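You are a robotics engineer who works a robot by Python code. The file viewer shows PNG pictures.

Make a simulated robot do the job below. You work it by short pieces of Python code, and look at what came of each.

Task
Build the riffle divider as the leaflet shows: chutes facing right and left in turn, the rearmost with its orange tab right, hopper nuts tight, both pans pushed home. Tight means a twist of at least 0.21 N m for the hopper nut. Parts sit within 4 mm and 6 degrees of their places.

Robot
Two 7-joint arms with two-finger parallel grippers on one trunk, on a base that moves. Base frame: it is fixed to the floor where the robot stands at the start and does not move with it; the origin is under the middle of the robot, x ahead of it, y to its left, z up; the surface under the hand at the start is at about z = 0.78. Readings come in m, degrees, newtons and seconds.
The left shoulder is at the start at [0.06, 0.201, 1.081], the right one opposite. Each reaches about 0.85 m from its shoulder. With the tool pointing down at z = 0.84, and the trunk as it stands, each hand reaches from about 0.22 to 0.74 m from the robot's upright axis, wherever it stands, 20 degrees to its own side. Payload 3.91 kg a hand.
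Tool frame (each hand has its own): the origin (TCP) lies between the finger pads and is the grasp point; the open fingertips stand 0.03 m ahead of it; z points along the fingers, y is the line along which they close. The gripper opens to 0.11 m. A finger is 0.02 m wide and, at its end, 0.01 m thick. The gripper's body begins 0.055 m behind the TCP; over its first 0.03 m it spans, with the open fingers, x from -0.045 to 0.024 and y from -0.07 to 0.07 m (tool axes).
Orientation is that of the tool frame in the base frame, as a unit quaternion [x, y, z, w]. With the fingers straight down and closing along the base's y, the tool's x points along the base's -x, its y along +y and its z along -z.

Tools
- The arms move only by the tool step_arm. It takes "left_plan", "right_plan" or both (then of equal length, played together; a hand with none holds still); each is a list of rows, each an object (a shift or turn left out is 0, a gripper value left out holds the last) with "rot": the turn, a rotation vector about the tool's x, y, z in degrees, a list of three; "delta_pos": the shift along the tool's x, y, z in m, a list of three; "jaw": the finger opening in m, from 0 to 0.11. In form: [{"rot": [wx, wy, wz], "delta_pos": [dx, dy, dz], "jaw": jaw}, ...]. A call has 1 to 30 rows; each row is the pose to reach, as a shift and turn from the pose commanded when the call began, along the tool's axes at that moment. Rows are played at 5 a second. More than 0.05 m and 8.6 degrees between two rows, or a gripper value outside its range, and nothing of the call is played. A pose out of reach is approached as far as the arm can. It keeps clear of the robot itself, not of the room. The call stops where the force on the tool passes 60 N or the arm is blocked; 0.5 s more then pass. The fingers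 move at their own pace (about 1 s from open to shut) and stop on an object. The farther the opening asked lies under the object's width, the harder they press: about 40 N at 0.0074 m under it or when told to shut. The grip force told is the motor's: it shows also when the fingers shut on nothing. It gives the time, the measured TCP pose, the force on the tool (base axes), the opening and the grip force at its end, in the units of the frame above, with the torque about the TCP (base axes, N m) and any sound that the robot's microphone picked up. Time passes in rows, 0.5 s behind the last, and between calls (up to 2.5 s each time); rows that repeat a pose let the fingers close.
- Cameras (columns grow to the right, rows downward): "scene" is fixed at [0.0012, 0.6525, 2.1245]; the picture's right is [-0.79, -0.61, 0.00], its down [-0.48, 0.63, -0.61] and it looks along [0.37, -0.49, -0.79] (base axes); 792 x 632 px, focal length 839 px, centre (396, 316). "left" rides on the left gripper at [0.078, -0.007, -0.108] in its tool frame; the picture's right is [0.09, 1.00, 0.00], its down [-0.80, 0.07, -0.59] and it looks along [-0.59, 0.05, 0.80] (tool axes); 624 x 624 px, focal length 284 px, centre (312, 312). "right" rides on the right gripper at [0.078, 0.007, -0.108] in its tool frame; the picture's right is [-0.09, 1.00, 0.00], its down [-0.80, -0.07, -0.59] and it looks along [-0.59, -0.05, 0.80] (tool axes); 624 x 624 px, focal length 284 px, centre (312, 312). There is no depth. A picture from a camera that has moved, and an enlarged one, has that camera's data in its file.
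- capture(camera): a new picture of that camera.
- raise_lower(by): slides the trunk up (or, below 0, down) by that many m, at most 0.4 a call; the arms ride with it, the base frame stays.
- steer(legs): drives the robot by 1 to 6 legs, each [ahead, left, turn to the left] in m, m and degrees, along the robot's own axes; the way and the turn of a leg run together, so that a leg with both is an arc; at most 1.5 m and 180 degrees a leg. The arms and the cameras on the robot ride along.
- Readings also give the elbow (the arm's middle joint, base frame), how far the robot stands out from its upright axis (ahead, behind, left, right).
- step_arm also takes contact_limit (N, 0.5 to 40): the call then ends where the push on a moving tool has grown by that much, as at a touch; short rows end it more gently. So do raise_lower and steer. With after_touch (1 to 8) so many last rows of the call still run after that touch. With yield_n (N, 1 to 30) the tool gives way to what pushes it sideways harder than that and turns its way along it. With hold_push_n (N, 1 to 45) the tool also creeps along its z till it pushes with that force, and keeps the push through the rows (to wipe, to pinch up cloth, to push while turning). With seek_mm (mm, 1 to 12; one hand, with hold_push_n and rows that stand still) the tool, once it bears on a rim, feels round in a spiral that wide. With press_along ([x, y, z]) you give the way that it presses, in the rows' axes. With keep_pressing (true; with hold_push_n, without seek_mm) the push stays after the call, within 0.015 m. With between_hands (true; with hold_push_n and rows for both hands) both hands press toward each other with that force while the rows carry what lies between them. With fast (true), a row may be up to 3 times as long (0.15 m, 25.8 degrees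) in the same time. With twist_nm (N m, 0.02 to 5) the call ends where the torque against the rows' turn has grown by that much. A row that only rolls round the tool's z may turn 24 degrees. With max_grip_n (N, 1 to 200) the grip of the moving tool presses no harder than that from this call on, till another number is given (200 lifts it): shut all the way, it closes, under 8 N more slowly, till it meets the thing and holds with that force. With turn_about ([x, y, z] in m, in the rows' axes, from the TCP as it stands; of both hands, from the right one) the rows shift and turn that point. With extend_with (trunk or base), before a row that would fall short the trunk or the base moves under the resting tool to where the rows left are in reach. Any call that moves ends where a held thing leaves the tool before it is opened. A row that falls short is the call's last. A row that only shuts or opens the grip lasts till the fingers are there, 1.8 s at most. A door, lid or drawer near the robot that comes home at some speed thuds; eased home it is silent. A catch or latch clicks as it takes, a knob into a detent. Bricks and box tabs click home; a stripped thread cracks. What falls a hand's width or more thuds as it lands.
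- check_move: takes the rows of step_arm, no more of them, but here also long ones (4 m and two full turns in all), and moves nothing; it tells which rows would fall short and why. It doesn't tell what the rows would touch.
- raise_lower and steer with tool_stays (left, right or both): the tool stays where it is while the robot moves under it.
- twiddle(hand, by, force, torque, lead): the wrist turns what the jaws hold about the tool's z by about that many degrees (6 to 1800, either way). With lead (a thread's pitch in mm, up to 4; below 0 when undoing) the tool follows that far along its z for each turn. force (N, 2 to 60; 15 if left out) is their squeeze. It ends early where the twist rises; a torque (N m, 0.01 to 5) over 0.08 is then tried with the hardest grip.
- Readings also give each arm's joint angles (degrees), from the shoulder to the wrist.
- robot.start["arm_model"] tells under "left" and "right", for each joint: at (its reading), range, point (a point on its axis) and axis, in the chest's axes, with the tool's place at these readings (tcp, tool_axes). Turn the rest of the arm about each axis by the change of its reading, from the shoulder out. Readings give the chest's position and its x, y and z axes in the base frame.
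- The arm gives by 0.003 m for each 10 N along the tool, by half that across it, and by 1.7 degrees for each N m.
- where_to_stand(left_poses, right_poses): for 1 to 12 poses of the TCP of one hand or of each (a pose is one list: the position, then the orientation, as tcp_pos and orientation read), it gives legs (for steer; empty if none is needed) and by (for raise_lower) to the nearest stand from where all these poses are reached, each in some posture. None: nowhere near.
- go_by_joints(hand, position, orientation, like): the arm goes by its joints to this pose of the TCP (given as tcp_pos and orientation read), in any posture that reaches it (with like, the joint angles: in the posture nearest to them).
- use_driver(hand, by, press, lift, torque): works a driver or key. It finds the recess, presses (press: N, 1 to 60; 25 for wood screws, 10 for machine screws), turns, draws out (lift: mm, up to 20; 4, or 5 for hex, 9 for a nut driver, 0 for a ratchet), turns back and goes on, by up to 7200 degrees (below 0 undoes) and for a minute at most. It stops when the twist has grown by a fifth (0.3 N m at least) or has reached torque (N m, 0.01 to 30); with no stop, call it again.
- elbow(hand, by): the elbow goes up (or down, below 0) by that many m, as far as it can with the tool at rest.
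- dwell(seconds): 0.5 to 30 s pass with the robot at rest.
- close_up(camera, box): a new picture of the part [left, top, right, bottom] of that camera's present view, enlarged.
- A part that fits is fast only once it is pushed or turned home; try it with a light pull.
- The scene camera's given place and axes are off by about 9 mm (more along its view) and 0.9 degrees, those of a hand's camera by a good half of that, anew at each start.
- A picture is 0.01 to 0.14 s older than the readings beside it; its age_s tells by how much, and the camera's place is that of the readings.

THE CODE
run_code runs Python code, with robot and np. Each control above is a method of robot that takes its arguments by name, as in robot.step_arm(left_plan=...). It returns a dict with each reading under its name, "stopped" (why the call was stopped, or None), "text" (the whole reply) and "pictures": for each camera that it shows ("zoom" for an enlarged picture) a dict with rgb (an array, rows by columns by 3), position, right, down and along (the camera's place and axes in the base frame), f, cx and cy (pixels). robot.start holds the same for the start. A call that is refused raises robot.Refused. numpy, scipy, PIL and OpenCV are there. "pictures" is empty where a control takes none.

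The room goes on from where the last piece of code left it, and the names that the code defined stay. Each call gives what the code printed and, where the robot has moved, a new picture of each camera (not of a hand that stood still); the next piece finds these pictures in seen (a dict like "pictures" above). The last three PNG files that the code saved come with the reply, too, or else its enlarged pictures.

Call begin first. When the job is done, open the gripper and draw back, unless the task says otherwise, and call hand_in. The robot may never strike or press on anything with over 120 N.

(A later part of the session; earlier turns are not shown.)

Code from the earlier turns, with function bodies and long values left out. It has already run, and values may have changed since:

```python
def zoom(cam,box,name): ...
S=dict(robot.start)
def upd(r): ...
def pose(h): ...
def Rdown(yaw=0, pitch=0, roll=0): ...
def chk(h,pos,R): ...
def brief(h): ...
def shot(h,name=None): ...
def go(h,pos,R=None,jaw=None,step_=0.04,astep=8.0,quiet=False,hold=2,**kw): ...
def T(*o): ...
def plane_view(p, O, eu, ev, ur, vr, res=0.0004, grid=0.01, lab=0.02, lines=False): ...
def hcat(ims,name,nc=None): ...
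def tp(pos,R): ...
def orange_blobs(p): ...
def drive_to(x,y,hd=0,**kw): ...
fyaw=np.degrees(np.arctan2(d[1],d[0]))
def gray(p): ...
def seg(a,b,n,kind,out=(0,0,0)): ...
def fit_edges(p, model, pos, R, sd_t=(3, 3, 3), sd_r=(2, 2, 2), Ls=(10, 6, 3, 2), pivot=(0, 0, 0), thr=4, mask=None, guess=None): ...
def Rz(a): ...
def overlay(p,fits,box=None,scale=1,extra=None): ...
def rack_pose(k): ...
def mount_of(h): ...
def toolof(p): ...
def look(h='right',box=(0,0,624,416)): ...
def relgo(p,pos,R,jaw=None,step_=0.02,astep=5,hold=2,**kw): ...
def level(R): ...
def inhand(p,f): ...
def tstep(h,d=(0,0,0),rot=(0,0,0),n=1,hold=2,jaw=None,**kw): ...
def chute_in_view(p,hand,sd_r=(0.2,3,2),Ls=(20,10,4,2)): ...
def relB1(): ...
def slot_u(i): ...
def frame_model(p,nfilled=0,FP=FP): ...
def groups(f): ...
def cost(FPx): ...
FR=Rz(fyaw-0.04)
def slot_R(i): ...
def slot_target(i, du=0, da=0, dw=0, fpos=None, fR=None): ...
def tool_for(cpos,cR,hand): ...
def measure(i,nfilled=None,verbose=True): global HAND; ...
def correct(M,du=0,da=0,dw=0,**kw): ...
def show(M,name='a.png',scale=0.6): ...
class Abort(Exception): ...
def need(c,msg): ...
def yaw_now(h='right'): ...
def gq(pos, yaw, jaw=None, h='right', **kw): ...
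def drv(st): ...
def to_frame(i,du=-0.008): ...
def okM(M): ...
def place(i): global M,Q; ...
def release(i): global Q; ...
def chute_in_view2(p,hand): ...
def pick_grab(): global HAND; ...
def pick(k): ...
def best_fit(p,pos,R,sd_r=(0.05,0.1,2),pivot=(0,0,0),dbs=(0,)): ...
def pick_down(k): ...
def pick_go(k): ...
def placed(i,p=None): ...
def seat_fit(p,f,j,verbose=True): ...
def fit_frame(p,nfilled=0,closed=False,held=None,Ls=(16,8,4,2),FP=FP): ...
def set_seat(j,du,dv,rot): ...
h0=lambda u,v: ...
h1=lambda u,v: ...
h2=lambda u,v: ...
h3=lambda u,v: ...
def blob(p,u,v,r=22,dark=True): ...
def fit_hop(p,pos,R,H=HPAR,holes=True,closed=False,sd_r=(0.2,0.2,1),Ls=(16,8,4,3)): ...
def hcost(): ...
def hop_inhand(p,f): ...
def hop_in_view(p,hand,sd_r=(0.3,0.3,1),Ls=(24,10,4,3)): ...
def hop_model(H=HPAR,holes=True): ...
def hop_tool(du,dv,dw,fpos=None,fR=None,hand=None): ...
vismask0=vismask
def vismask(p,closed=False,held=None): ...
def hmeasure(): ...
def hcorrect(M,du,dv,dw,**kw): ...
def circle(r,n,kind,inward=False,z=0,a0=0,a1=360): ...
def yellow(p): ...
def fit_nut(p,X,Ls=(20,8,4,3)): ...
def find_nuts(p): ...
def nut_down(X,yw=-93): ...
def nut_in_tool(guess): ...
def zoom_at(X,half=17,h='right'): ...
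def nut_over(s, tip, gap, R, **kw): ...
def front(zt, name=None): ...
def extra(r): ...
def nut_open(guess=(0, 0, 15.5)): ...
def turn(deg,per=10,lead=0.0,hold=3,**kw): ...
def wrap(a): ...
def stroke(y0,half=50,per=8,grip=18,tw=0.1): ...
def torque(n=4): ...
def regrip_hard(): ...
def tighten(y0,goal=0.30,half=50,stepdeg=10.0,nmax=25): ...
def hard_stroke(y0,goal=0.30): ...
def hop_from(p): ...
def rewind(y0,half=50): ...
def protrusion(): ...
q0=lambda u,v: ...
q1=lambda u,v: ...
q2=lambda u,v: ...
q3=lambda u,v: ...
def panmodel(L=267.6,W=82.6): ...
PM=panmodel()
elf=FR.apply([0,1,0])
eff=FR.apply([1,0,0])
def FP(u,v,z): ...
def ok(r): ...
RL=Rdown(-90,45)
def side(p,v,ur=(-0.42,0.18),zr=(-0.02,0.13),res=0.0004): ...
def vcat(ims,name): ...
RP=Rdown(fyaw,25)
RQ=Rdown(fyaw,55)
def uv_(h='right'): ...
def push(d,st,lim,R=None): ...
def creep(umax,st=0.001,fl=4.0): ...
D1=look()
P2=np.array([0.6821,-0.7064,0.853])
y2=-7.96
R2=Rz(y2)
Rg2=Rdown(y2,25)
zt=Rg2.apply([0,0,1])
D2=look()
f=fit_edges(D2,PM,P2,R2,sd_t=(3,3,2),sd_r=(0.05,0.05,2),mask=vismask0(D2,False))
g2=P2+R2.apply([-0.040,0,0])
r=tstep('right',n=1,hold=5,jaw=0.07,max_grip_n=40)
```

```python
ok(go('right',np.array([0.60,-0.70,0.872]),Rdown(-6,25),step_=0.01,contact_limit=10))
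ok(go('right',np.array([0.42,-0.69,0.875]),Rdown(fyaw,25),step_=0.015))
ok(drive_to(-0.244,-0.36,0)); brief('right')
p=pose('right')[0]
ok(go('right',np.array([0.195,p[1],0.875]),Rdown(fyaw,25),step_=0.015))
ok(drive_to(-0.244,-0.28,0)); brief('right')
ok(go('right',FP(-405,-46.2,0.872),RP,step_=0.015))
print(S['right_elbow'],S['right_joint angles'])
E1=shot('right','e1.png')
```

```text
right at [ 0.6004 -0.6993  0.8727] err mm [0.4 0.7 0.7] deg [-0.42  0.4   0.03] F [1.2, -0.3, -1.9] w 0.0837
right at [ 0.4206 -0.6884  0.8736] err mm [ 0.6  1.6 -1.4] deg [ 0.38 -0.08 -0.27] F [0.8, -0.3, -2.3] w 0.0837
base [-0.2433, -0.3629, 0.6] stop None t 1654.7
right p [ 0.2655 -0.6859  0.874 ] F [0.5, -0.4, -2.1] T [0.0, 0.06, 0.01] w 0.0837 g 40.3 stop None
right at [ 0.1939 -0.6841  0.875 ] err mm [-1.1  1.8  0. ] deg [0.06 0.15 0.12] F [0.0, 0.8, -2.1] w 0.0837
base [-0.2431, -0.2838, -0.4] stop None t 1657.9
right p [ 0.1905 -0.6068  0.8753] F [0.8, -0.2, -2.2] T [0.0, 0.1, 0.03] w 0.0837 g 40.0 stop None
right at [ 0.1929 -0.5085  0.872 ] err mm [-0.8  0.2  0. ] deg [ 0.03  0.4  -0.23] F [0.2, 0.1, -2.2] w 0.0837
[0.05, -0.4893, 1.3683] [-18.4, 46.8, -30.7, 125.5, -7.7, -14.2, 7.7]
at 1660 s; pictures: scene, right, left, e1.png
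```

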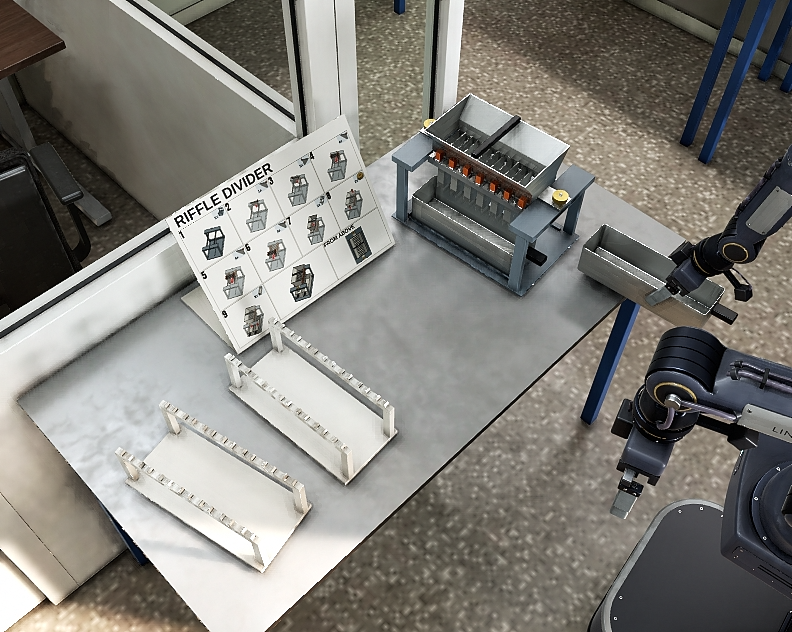

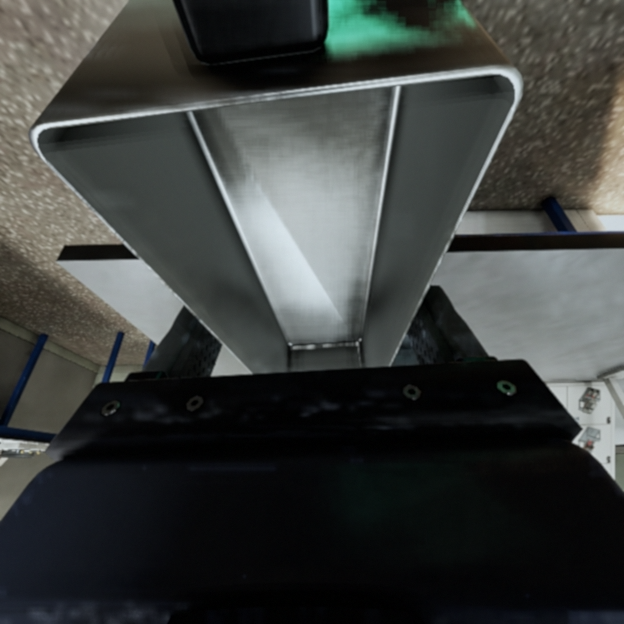

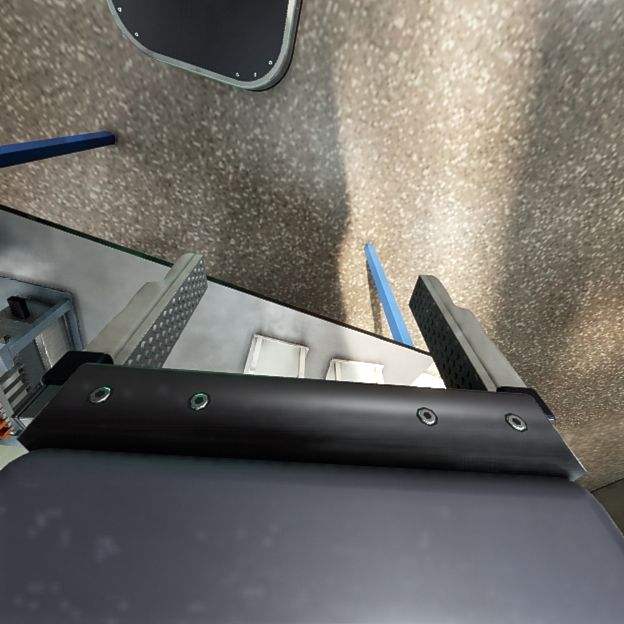

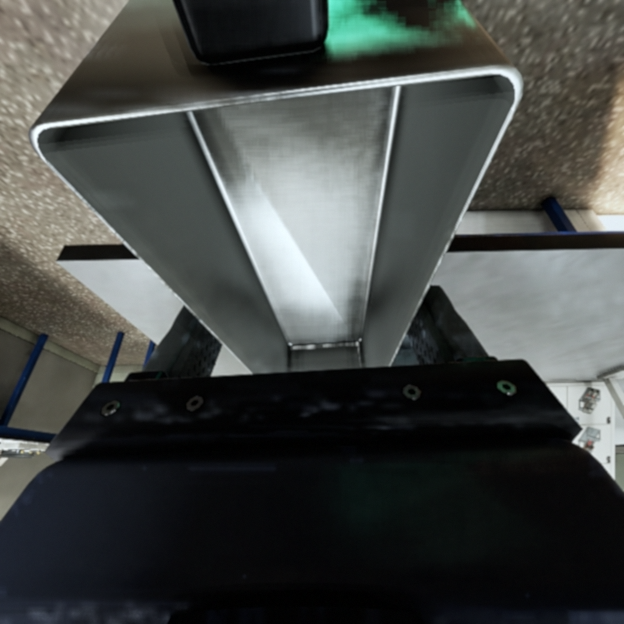

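```python
ok(go('left',np.array([0.33,-0.10,1.10]),Rdown(-60,15)))
ok(go('left',np.array([0.42,-0.20,1.0]),RL))
ok(go('left',np.array([0.41,-0.23,0.89]),RL,contact_limit=8))
ok(go('right',FP(-368,-46.5,0.8485),RP,step_=0.006,contact_limit=5))
L3=look('left',(0,208,624,416))
vcat([side(L3,-4.5),side(L3,88)],'s.png')
z=zoom('scene',(510,180,650,300),'z.png')
```

```text
left at [ 0.3318 -0.1013  1.1027] err mm [ 1.8 -1.3  2.7] deg [ 0.06 -0.14  0.27] F [-0.8, -0.6, 0.6] w 0.1102
left at [ 0.4164 -0.1967  0.9971] err mm [-3.6  3.3 -2.9] deg [-0.    0.37 -0.16] F [0.2, 0.8, -0.6] w 0.1102
left at [ 0.4126 -0.2304  0.8903] err mm [ 2.6 -0.4  0.3] deg [-0.08 -0.21 -0.09] F [0.0, 0.3, -0.3] w 0.1102
right at [ 0.2317 -0.5096  0.8457] err mm [ 1.1  1.4 -2.8] deg [-0.03 -0.18 -0.01] F [-0.3, -0.4, -2.1] w 0.0837
at 1672 s; pictures: scene, right, left, s.png, z.png
```

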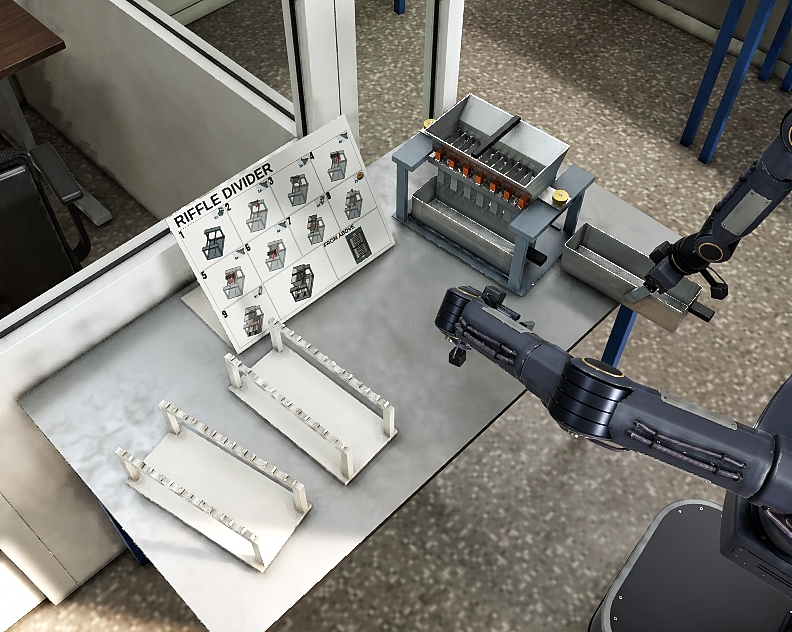

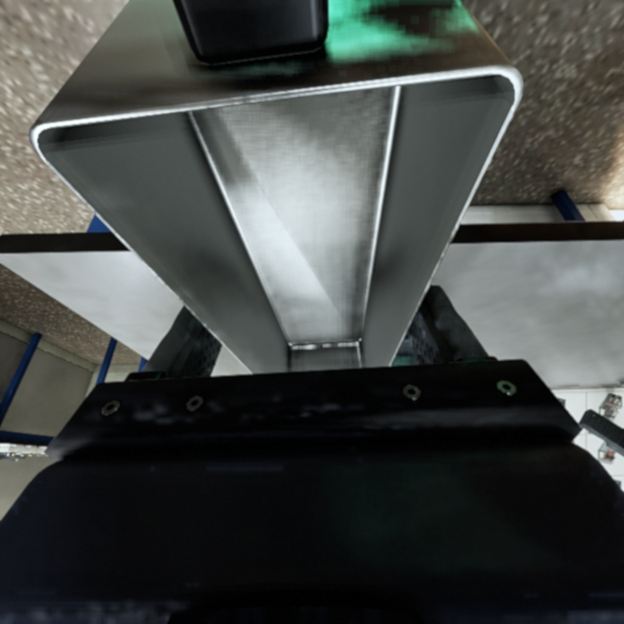

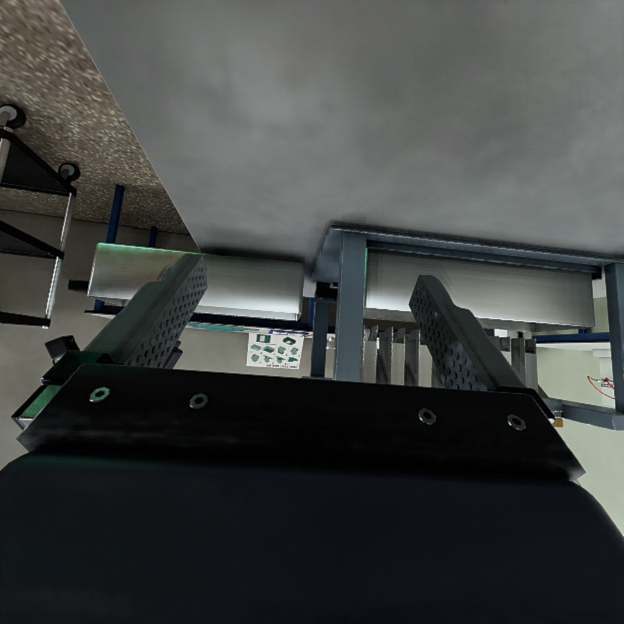

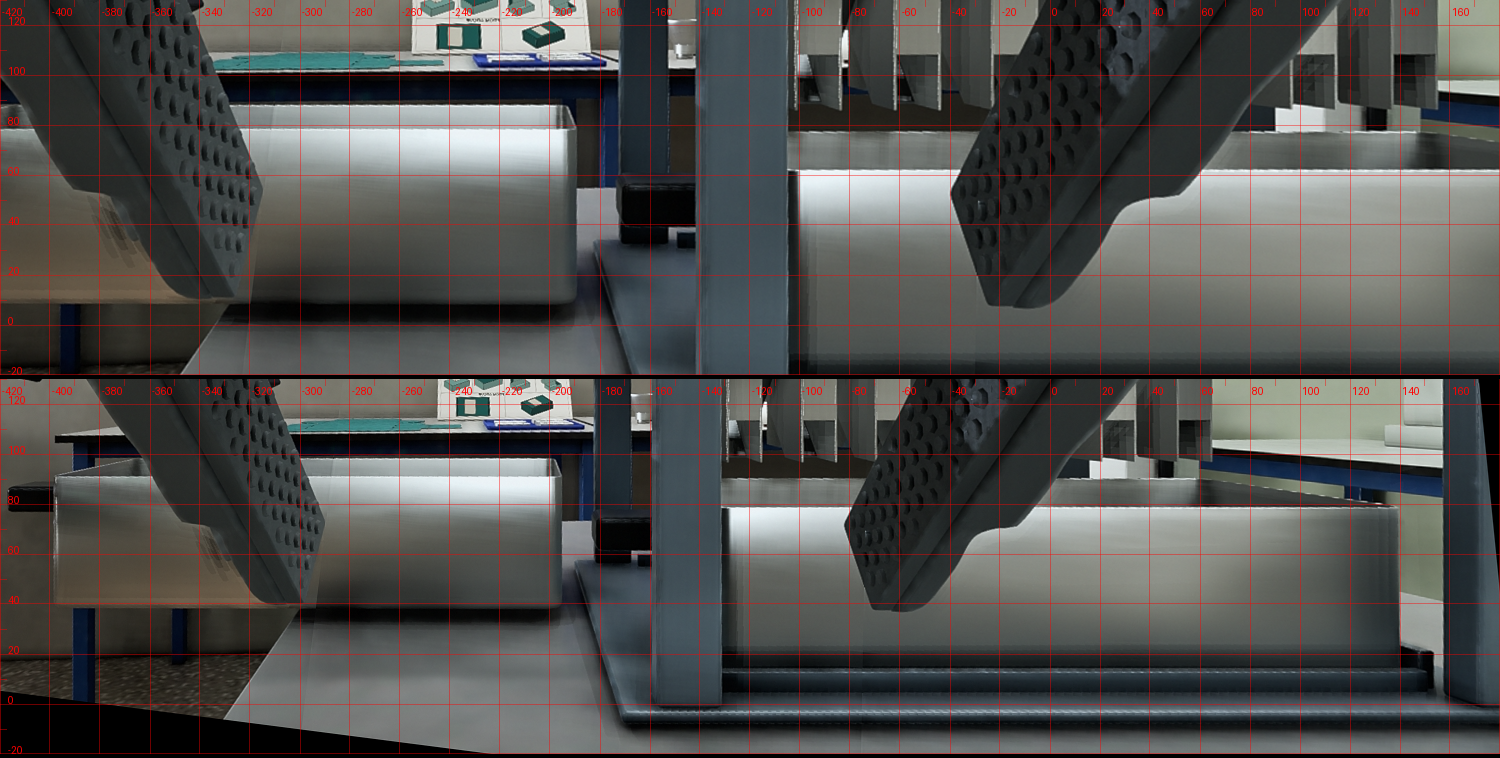

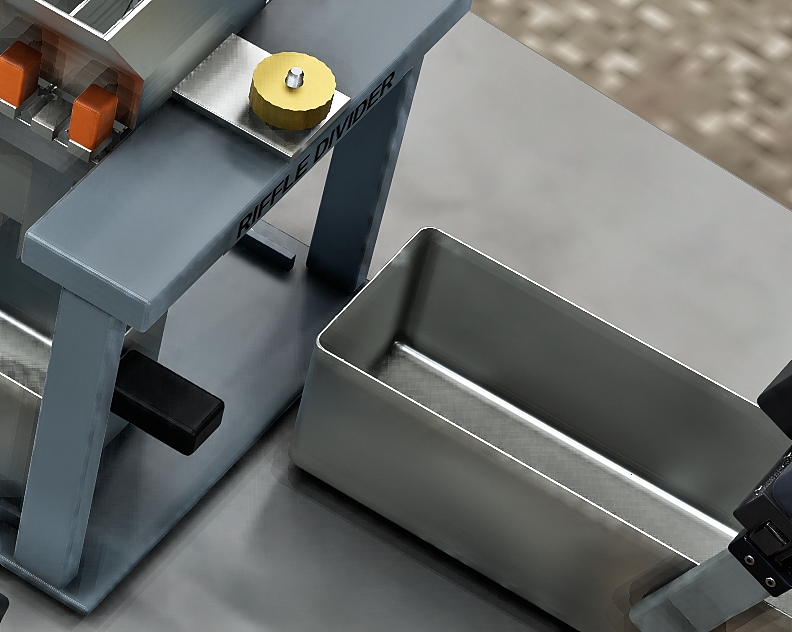

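```python
def rel(du=0,dv=0,dz=0,st=0.003,lim=5,**kw):
    R=pose('right')[1]; d=FR.apply([du,dv,0])*1e-3+np.array([0,0,dz*1e-3]); n=max(1,int(np.ceil(np.linalg.norm(d)/st)))
    r=tstep('right',d=R.inv().apply(d),n=n,hold=3,contact_limit=lim,**kw)
    print(uv_(),S['right_wrist_force'],S.get('right_mean force'),S['right_torque'],[x for x in extra(r) if 'joints allow' not in x and 'stopped in' not in x]); return r
ok(rel(dz=3,st=0.001))
ok(rel(du=46))
L3=look('left',(0,208,624,416))
vcat([side(L3,-4.5)],'s.png')
zs=zoom('scene',(510,190,620,280),'z.png')
```

```text
[-366.1  -47.3  849.2] [-0.2, -0.2, -2.5] [0.34, -0.17, -2.15] [0.03, 0.07, 0.03] []
[-319.3  -48.5  849.1] [0.1, -0.8, -2.1] [-0.08, -0.02, -2.54] [0.04, 0.09, 0.0] []
at 1677 s; pictures: scene, right, s.png, z.png
```

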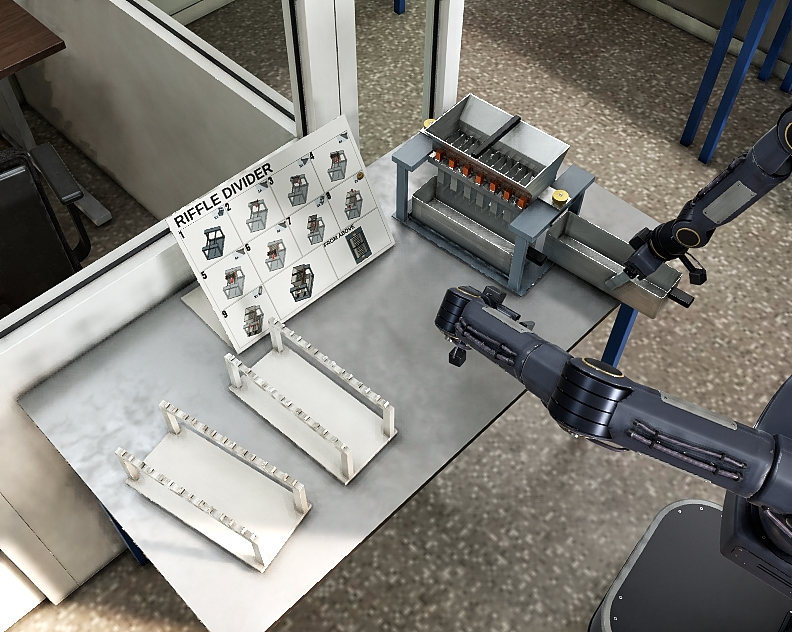

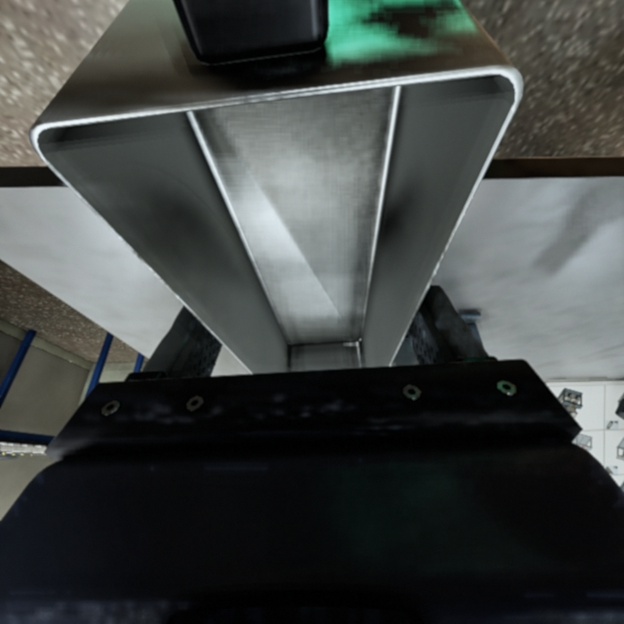

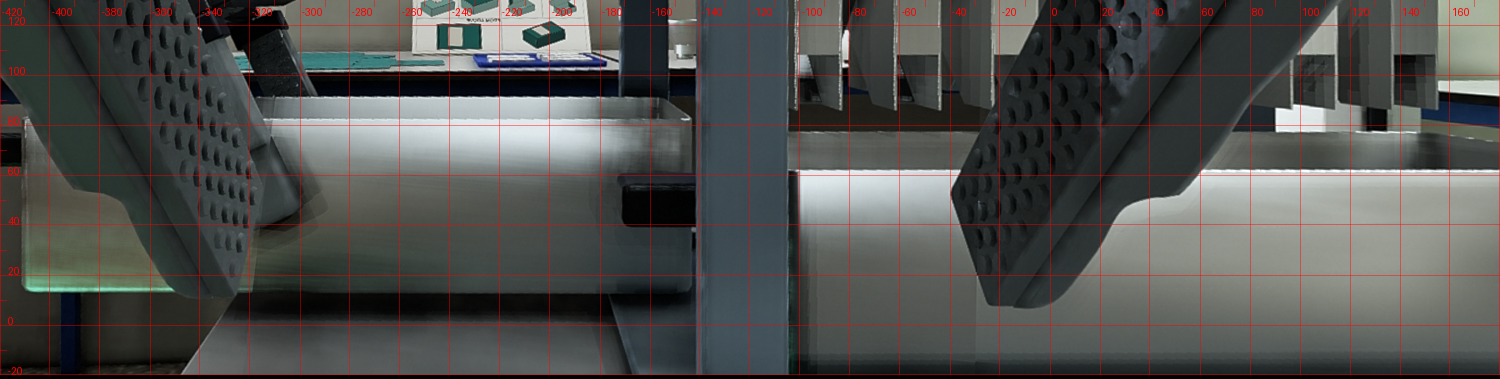

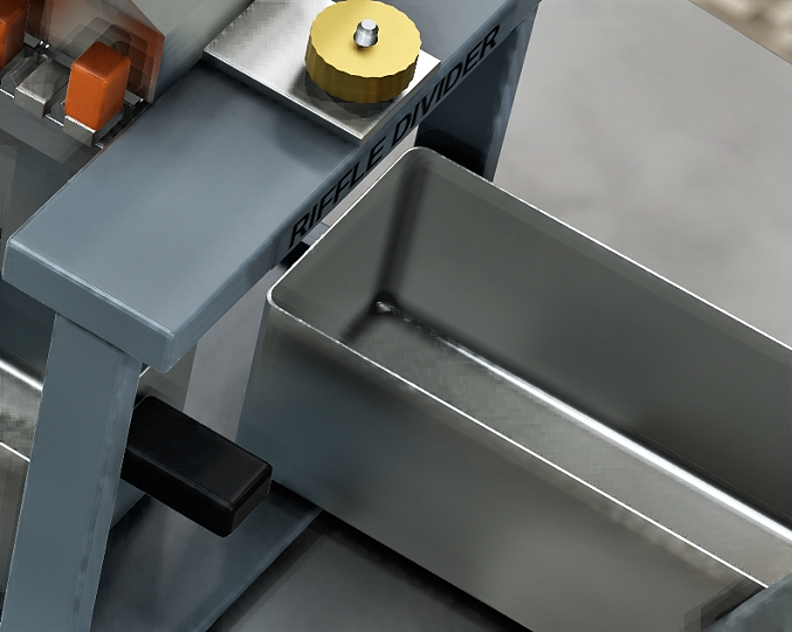

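```python
ok(rel(dv=1.2,dz=-1,st=0.001))
r=rel(du=25,st=0.0015,lim=4)
if not r['stopped']: r=rel(du=50,st=0.003,lim=4)
if not r['stopped']: r=rel(du=48,st=0.003,lim=4)
L3=look('left',(0,208,624,416))
vcat([side(L3,-4.5)],'s.png')
zs=zoom('scene',(470,170,620,290),'z.png')
```

```text
[-321.7  -46.7  849.2] [-0.2, 0.1, -2.1] [-0.23, -0.2, -2.33] [0.0, 0.03, -0.04] []
[-295.8  -45.1  849.3] [0.0, -0.6, -2.1] [-0.12, -0.07, -2.12] [-0.01, 0.09, 0.03] []
[-245.3  -44.6  847.3] [0.3, 0.4, -2.4] [0.32, -0.17, -2.19] [0.04, 0.08, -0.01] []
[-196.1  -46.2  847.6] [-0.2, 0.0, -2.7] [-0.14, -0.1, -2.54] [-0.02, 0.1, -0.01] []
at 1691 s; pictures: scene, right, s.png, z.png
```

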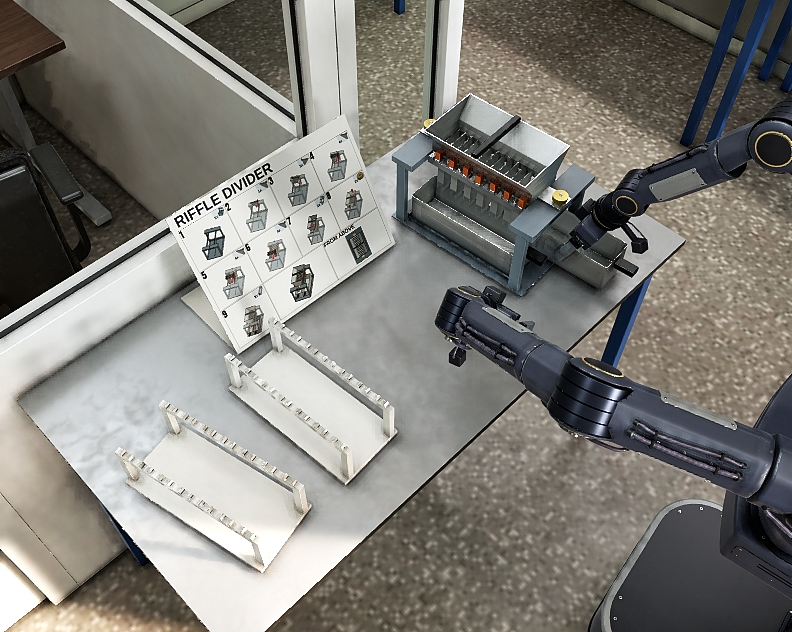

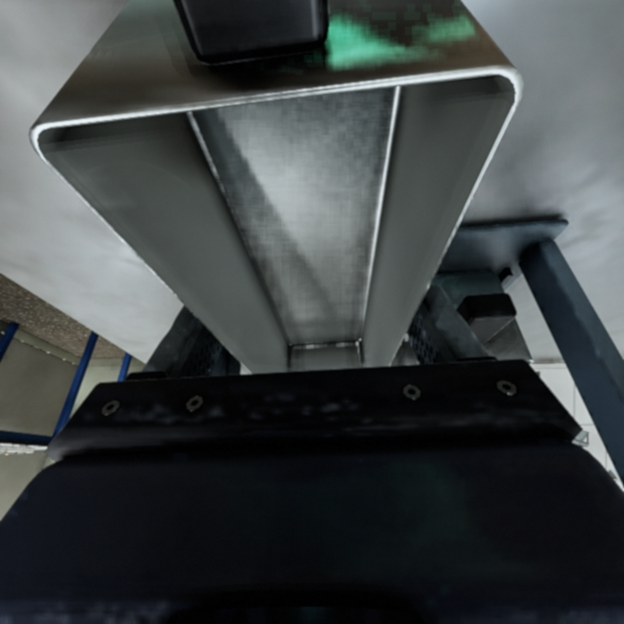

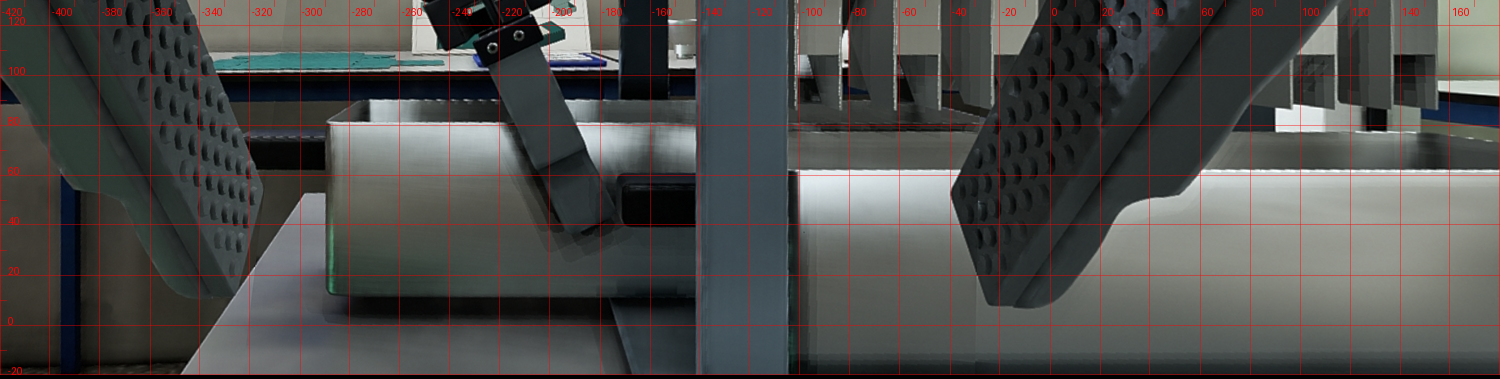

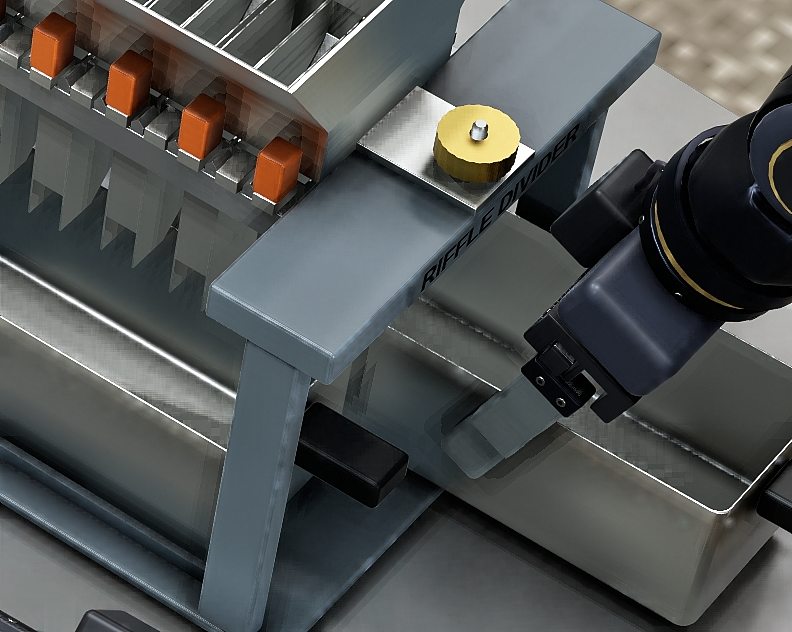

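```python
for k in range(7):
    rel(dz=-0.8,st=0.001,lim=8)
    if S['right_mean force'][2]>-1.0: break
r=tstep('right',n=1,hold=4,jaw=0.102); brief('right'); print(extra(r))
ok(go('right',pose('right')[0]+FR.apply([-0.05,0,0.075]),RP,step_=0.01,contact_limit=6))
F1=shot('right','e1.png')
ok(go('right',FP(-385,-46.2,0.93),Rdown(fyaw,40),jaw=0.042,step_=0.02,astep=5))
ok(go('right',FP(-385,-46.2,0.837),RQ,jaw=0.042,step_=0.01,astep=4,contact_limit=6))
Q3=look()
L3=look('left',(0,208,624,416))
vcat([side(L3,-4.5)],'s.png')
plane_view(Q3,FP(-291,0,0.78),-elf,np.array([0,0,1.]),(-0.05,0.13),(-0.01,0.1),res=0.0002,lines=True).save('f.png')
```

```text
[-197.5  -46.6  846.3] [0.1, 0.5, -2.1] [0.02, -0.16, -2.11] [0.0, 0.07, 0.01] []
[-197.4  -46.6  846.4] [0.0, -0.1, -2.3] [-0.08, 0.02, -2.34] [-0.01, 0.09, 0.03] []
[-198.3  -45.   845.5] [-0.5, -0.4, -2.5] [0.38, 0.08, -2.27] [0.02, 0.07, -0.01] []
[-197.6  -45.3  845.9] [0.5, -0.3, -1.0] [-0.11, 0.29, -1.58] [0.03, 0.06, -0.01] []
[-198.   -45.2  845.8] [0.0, -0.7, -0.2] [0.64, -0.27, -0.75] [0.07, -0.05, -0.01] []
right p [ 0.4004 -0.5184  0.8447] F [-0.4, 0.2, -0.2] T [0.0, -0.01, 0.03] w 0.1018 g 0.0 stop None
["right joints allow a turn about the tool's z of: [220.0, -220.0]"]
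right at [ 0.3506 -0.517   0.9208] err mm [ 0.1 -1.3  1.1] deg [-0.03 -0.18 -0.01] F [0.0, 0.3, 1.6] w 0.1018
right at [ 0.2143 -0.509   0.9287] err mm [ 0.6  0.8 -1.3] deg [-0.06  0.23  0.22] F [-0.4, 1.0, 0.7] w 0.0424
right at [ 0.2132 -0.5104  0.8379] err mm [-0.5 -0.6  0.9] deg [0.01 0.33 0.07] F [0.3, -0.9, 0.0] w 0.0424
at 1708 s; pictures: scene, right, e1.png, s.png, f.png
```

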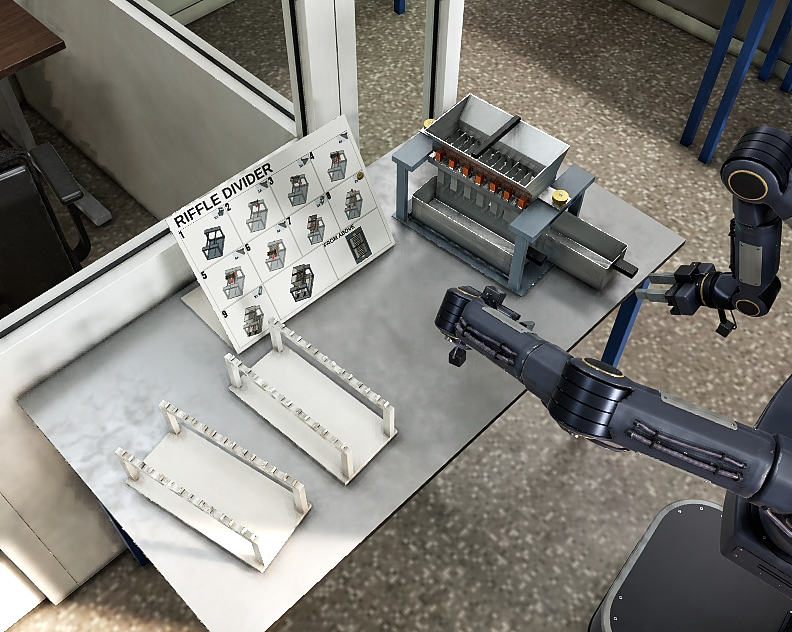

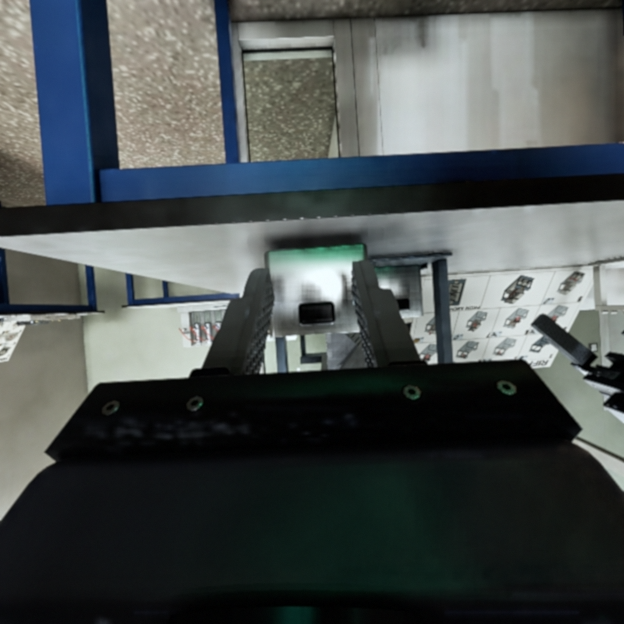

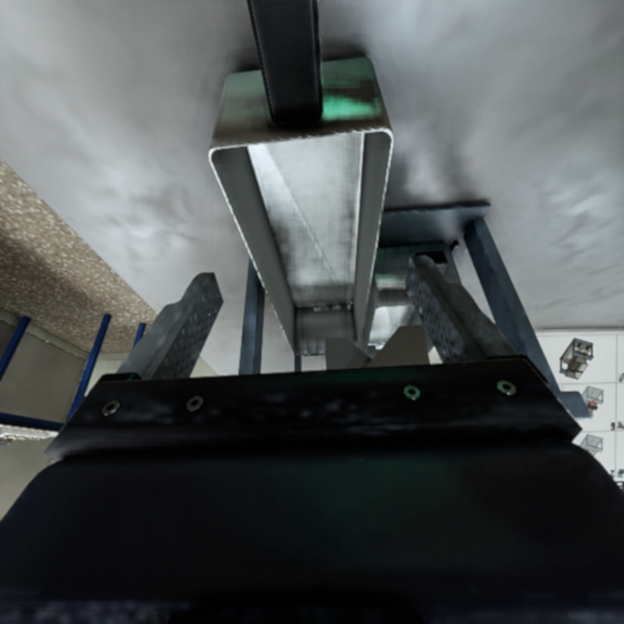

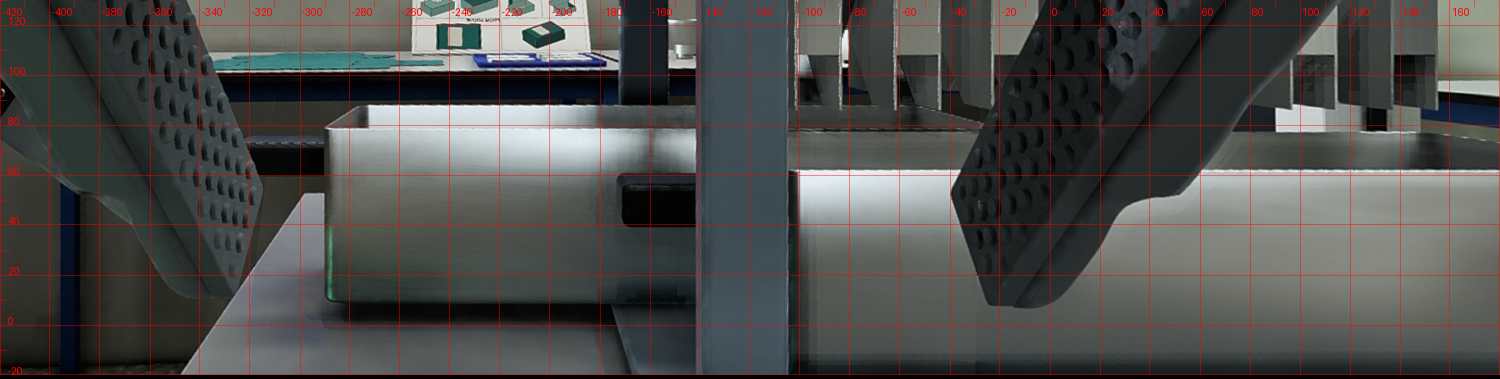

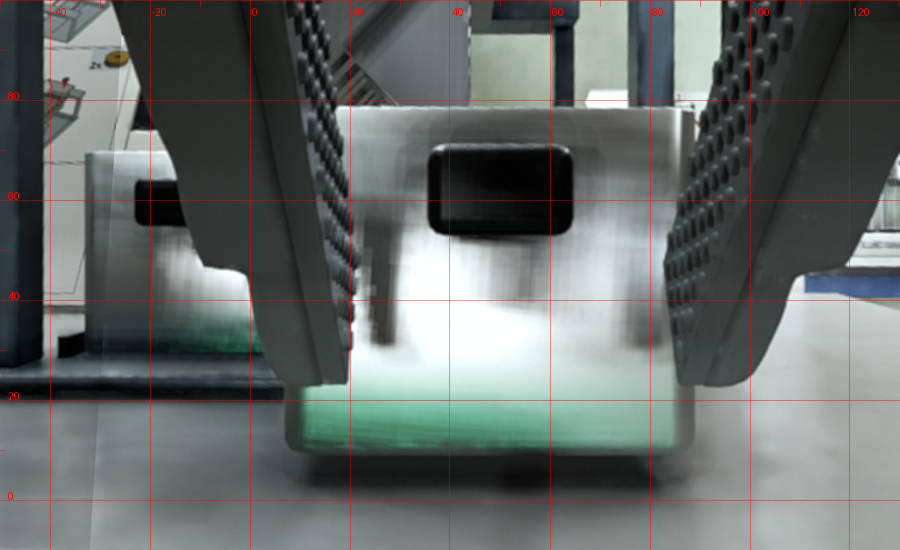

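```python
ok(go('right',FP(-326,-46.2,0.837),RQ,step_=0.004,contact_limit=5))
for k in range(12):
    left=-182-uv_()[0]
    if left<3: break
    r=rel(du=min(50,left),st=0.002,lim=8)
    if r['stopped']:
        upd(robot.dwell(seconds=0.8)); print('steady',S['right_mean force'])
        need(abs(S['right_mean force'][0])<2.5,'blocked')
if not creep(-174,0.004): print(creep(-158,0.001,6.0))
zs=zoom('scene',(380,140,610,320),'z.png')
```

```text
right at [ 0.2736 -0.5139  0.8368] err mm [ 1.  -0.9 -0.2] deg [-0.01 -0.34  0.07] F [0.1, 0.0, -0.2] w 0.0424
[-276.1  -47.5  837.1] [-0.4, -0.1, 0.5] [-0.88, 0.04, 0.32] [0.05, 0.01, -0.02] []
[-224.2  -47.8  837.8] [-0.3, -0.7, 0.1] [-0.36, -0.11, 0.1] [-0.02, -0.01, -0.04] []
[-182.6  -48.3  837.3] [0.3, -0.2, -0.3] [0.21, 0.02, 0.04] [-0.01, -0.01, -0.01] []
[-179.6  -47.1  836.7] [-0.2  0.3 -0. ] []
[-175.5  -46.8  838.1] [-0.8  0.  -0.3] []
[-170.7  -47.4  837.6] [-0.6  0.1  0.1] []
[-170.   -46.4  838.3] [-0.7  0.1 -0.2] []
[-169.3  -48.   837.9] [-0.4  0.   0. ] []
[-169.1  -47.   836. ] [-0.7 -0.1  0.2] []
[-168.2  -46.   837.5] [-0.6 -0.3  0.2] []
[-166.1  -46.9  837.7] [-0.4  0.2  0.2] []
[-164.7  -47.2  837.3] [-0.6  0.3  0.3] []
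[-163.7  -46.8  836. ] [ 0.1 -0.1  0.4] []
[-163.4  -46.8  836.2] [-1.5 -0.3  0.2] []
[-163.3  -47.   836.2] [-4.4  0.8  0.2] []
[-163.3  -47.   836.3] [-8.8  0.7  1.8] []
True
at 1745 s; pictures: scene, right, z.png
```

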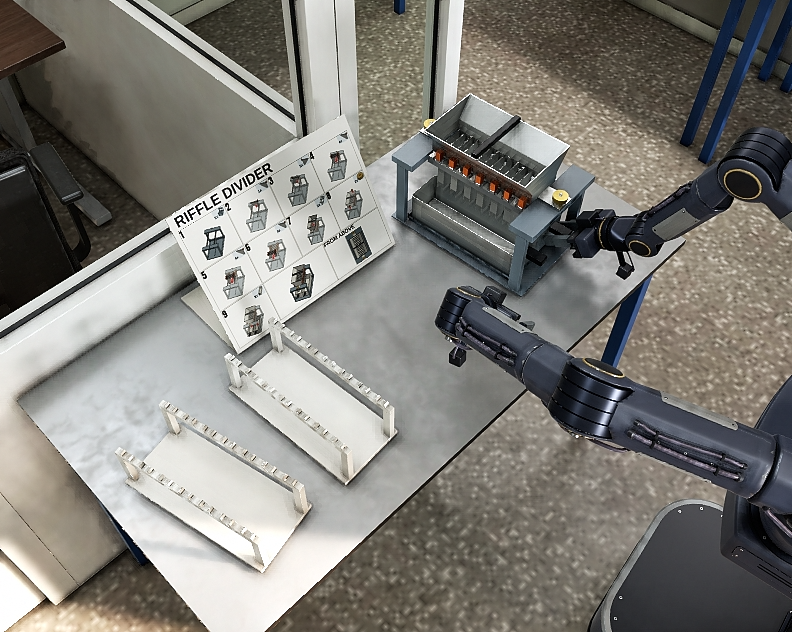

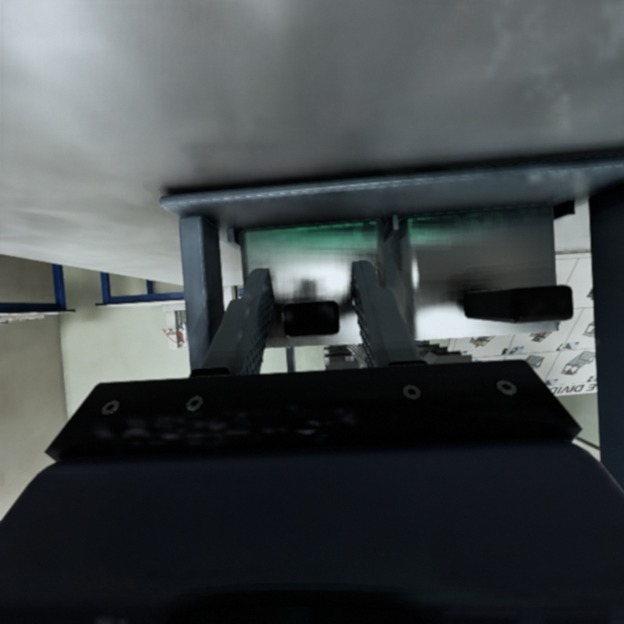

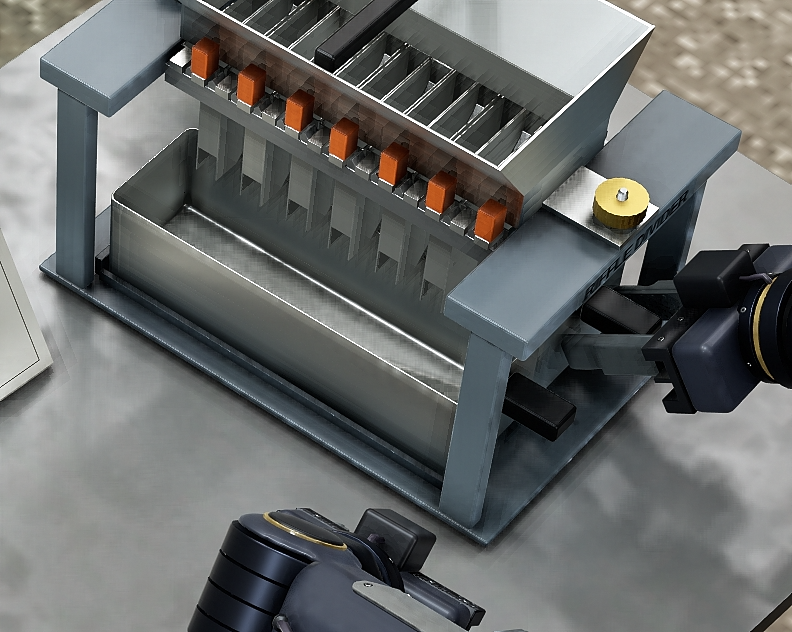

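```python
ok(rel(du=-20,st=0.002,lim=20))
ok(go('right',FP(-260,-46,0.845),RQ,step_=0.008))
ok(go('right',FP(-275,0,0.845),RQ,jaw=0.11,step_=0.01))
V1=look()
plane_view(V1,FP(-134,0,0.78),-elf,np.array([0,0,1.]),(-0.13,0.13),(-0.01,0.1),res=0.0002,lines=True).save('f.png')
ok(go('right',FP(-240,0,0.93),Rdown(fyaw,10),step_=0.02,astep=6,contact_limit=8))
V2=look()
hcat([plane_view(V2,FP(0,0,z),-elf,eff,(-0.12,0.12),(-0.2,-0.08),res=0.00025,lines=True) for z in (0.859,0.79)],'t.png',1)
```

```text
[-181.   -46.8  838. ] [0.6, -0.4, -0.1] [0.08, -0.29, 0.17] [-0.02, -0.01, -0.02] []
right at [ 0.3389 -0.5169  0.8445] err mm [ 0.4 -0.6 -0.5] deg [-0.1  -0.33 -0.49] F [-0.3, -0.1, 1.0] w 0.0424
right at [ 0.3257 -0.4682  0.8459] err mm [-0.3  1.4  0.9] deg [0.1  0.07 0.13] F [-0.3, -0.2, 0.4] w 0.11
right at [ 0.3623 -0.4711  0.9272] err mm [ 1.4  0.4 -2.8] deg [-0.06  0.36 -0.07] F [0.3, -0.4, -0.4] w 0.11
at 1756 s; pictures: scene, right, f.png, t.png
```

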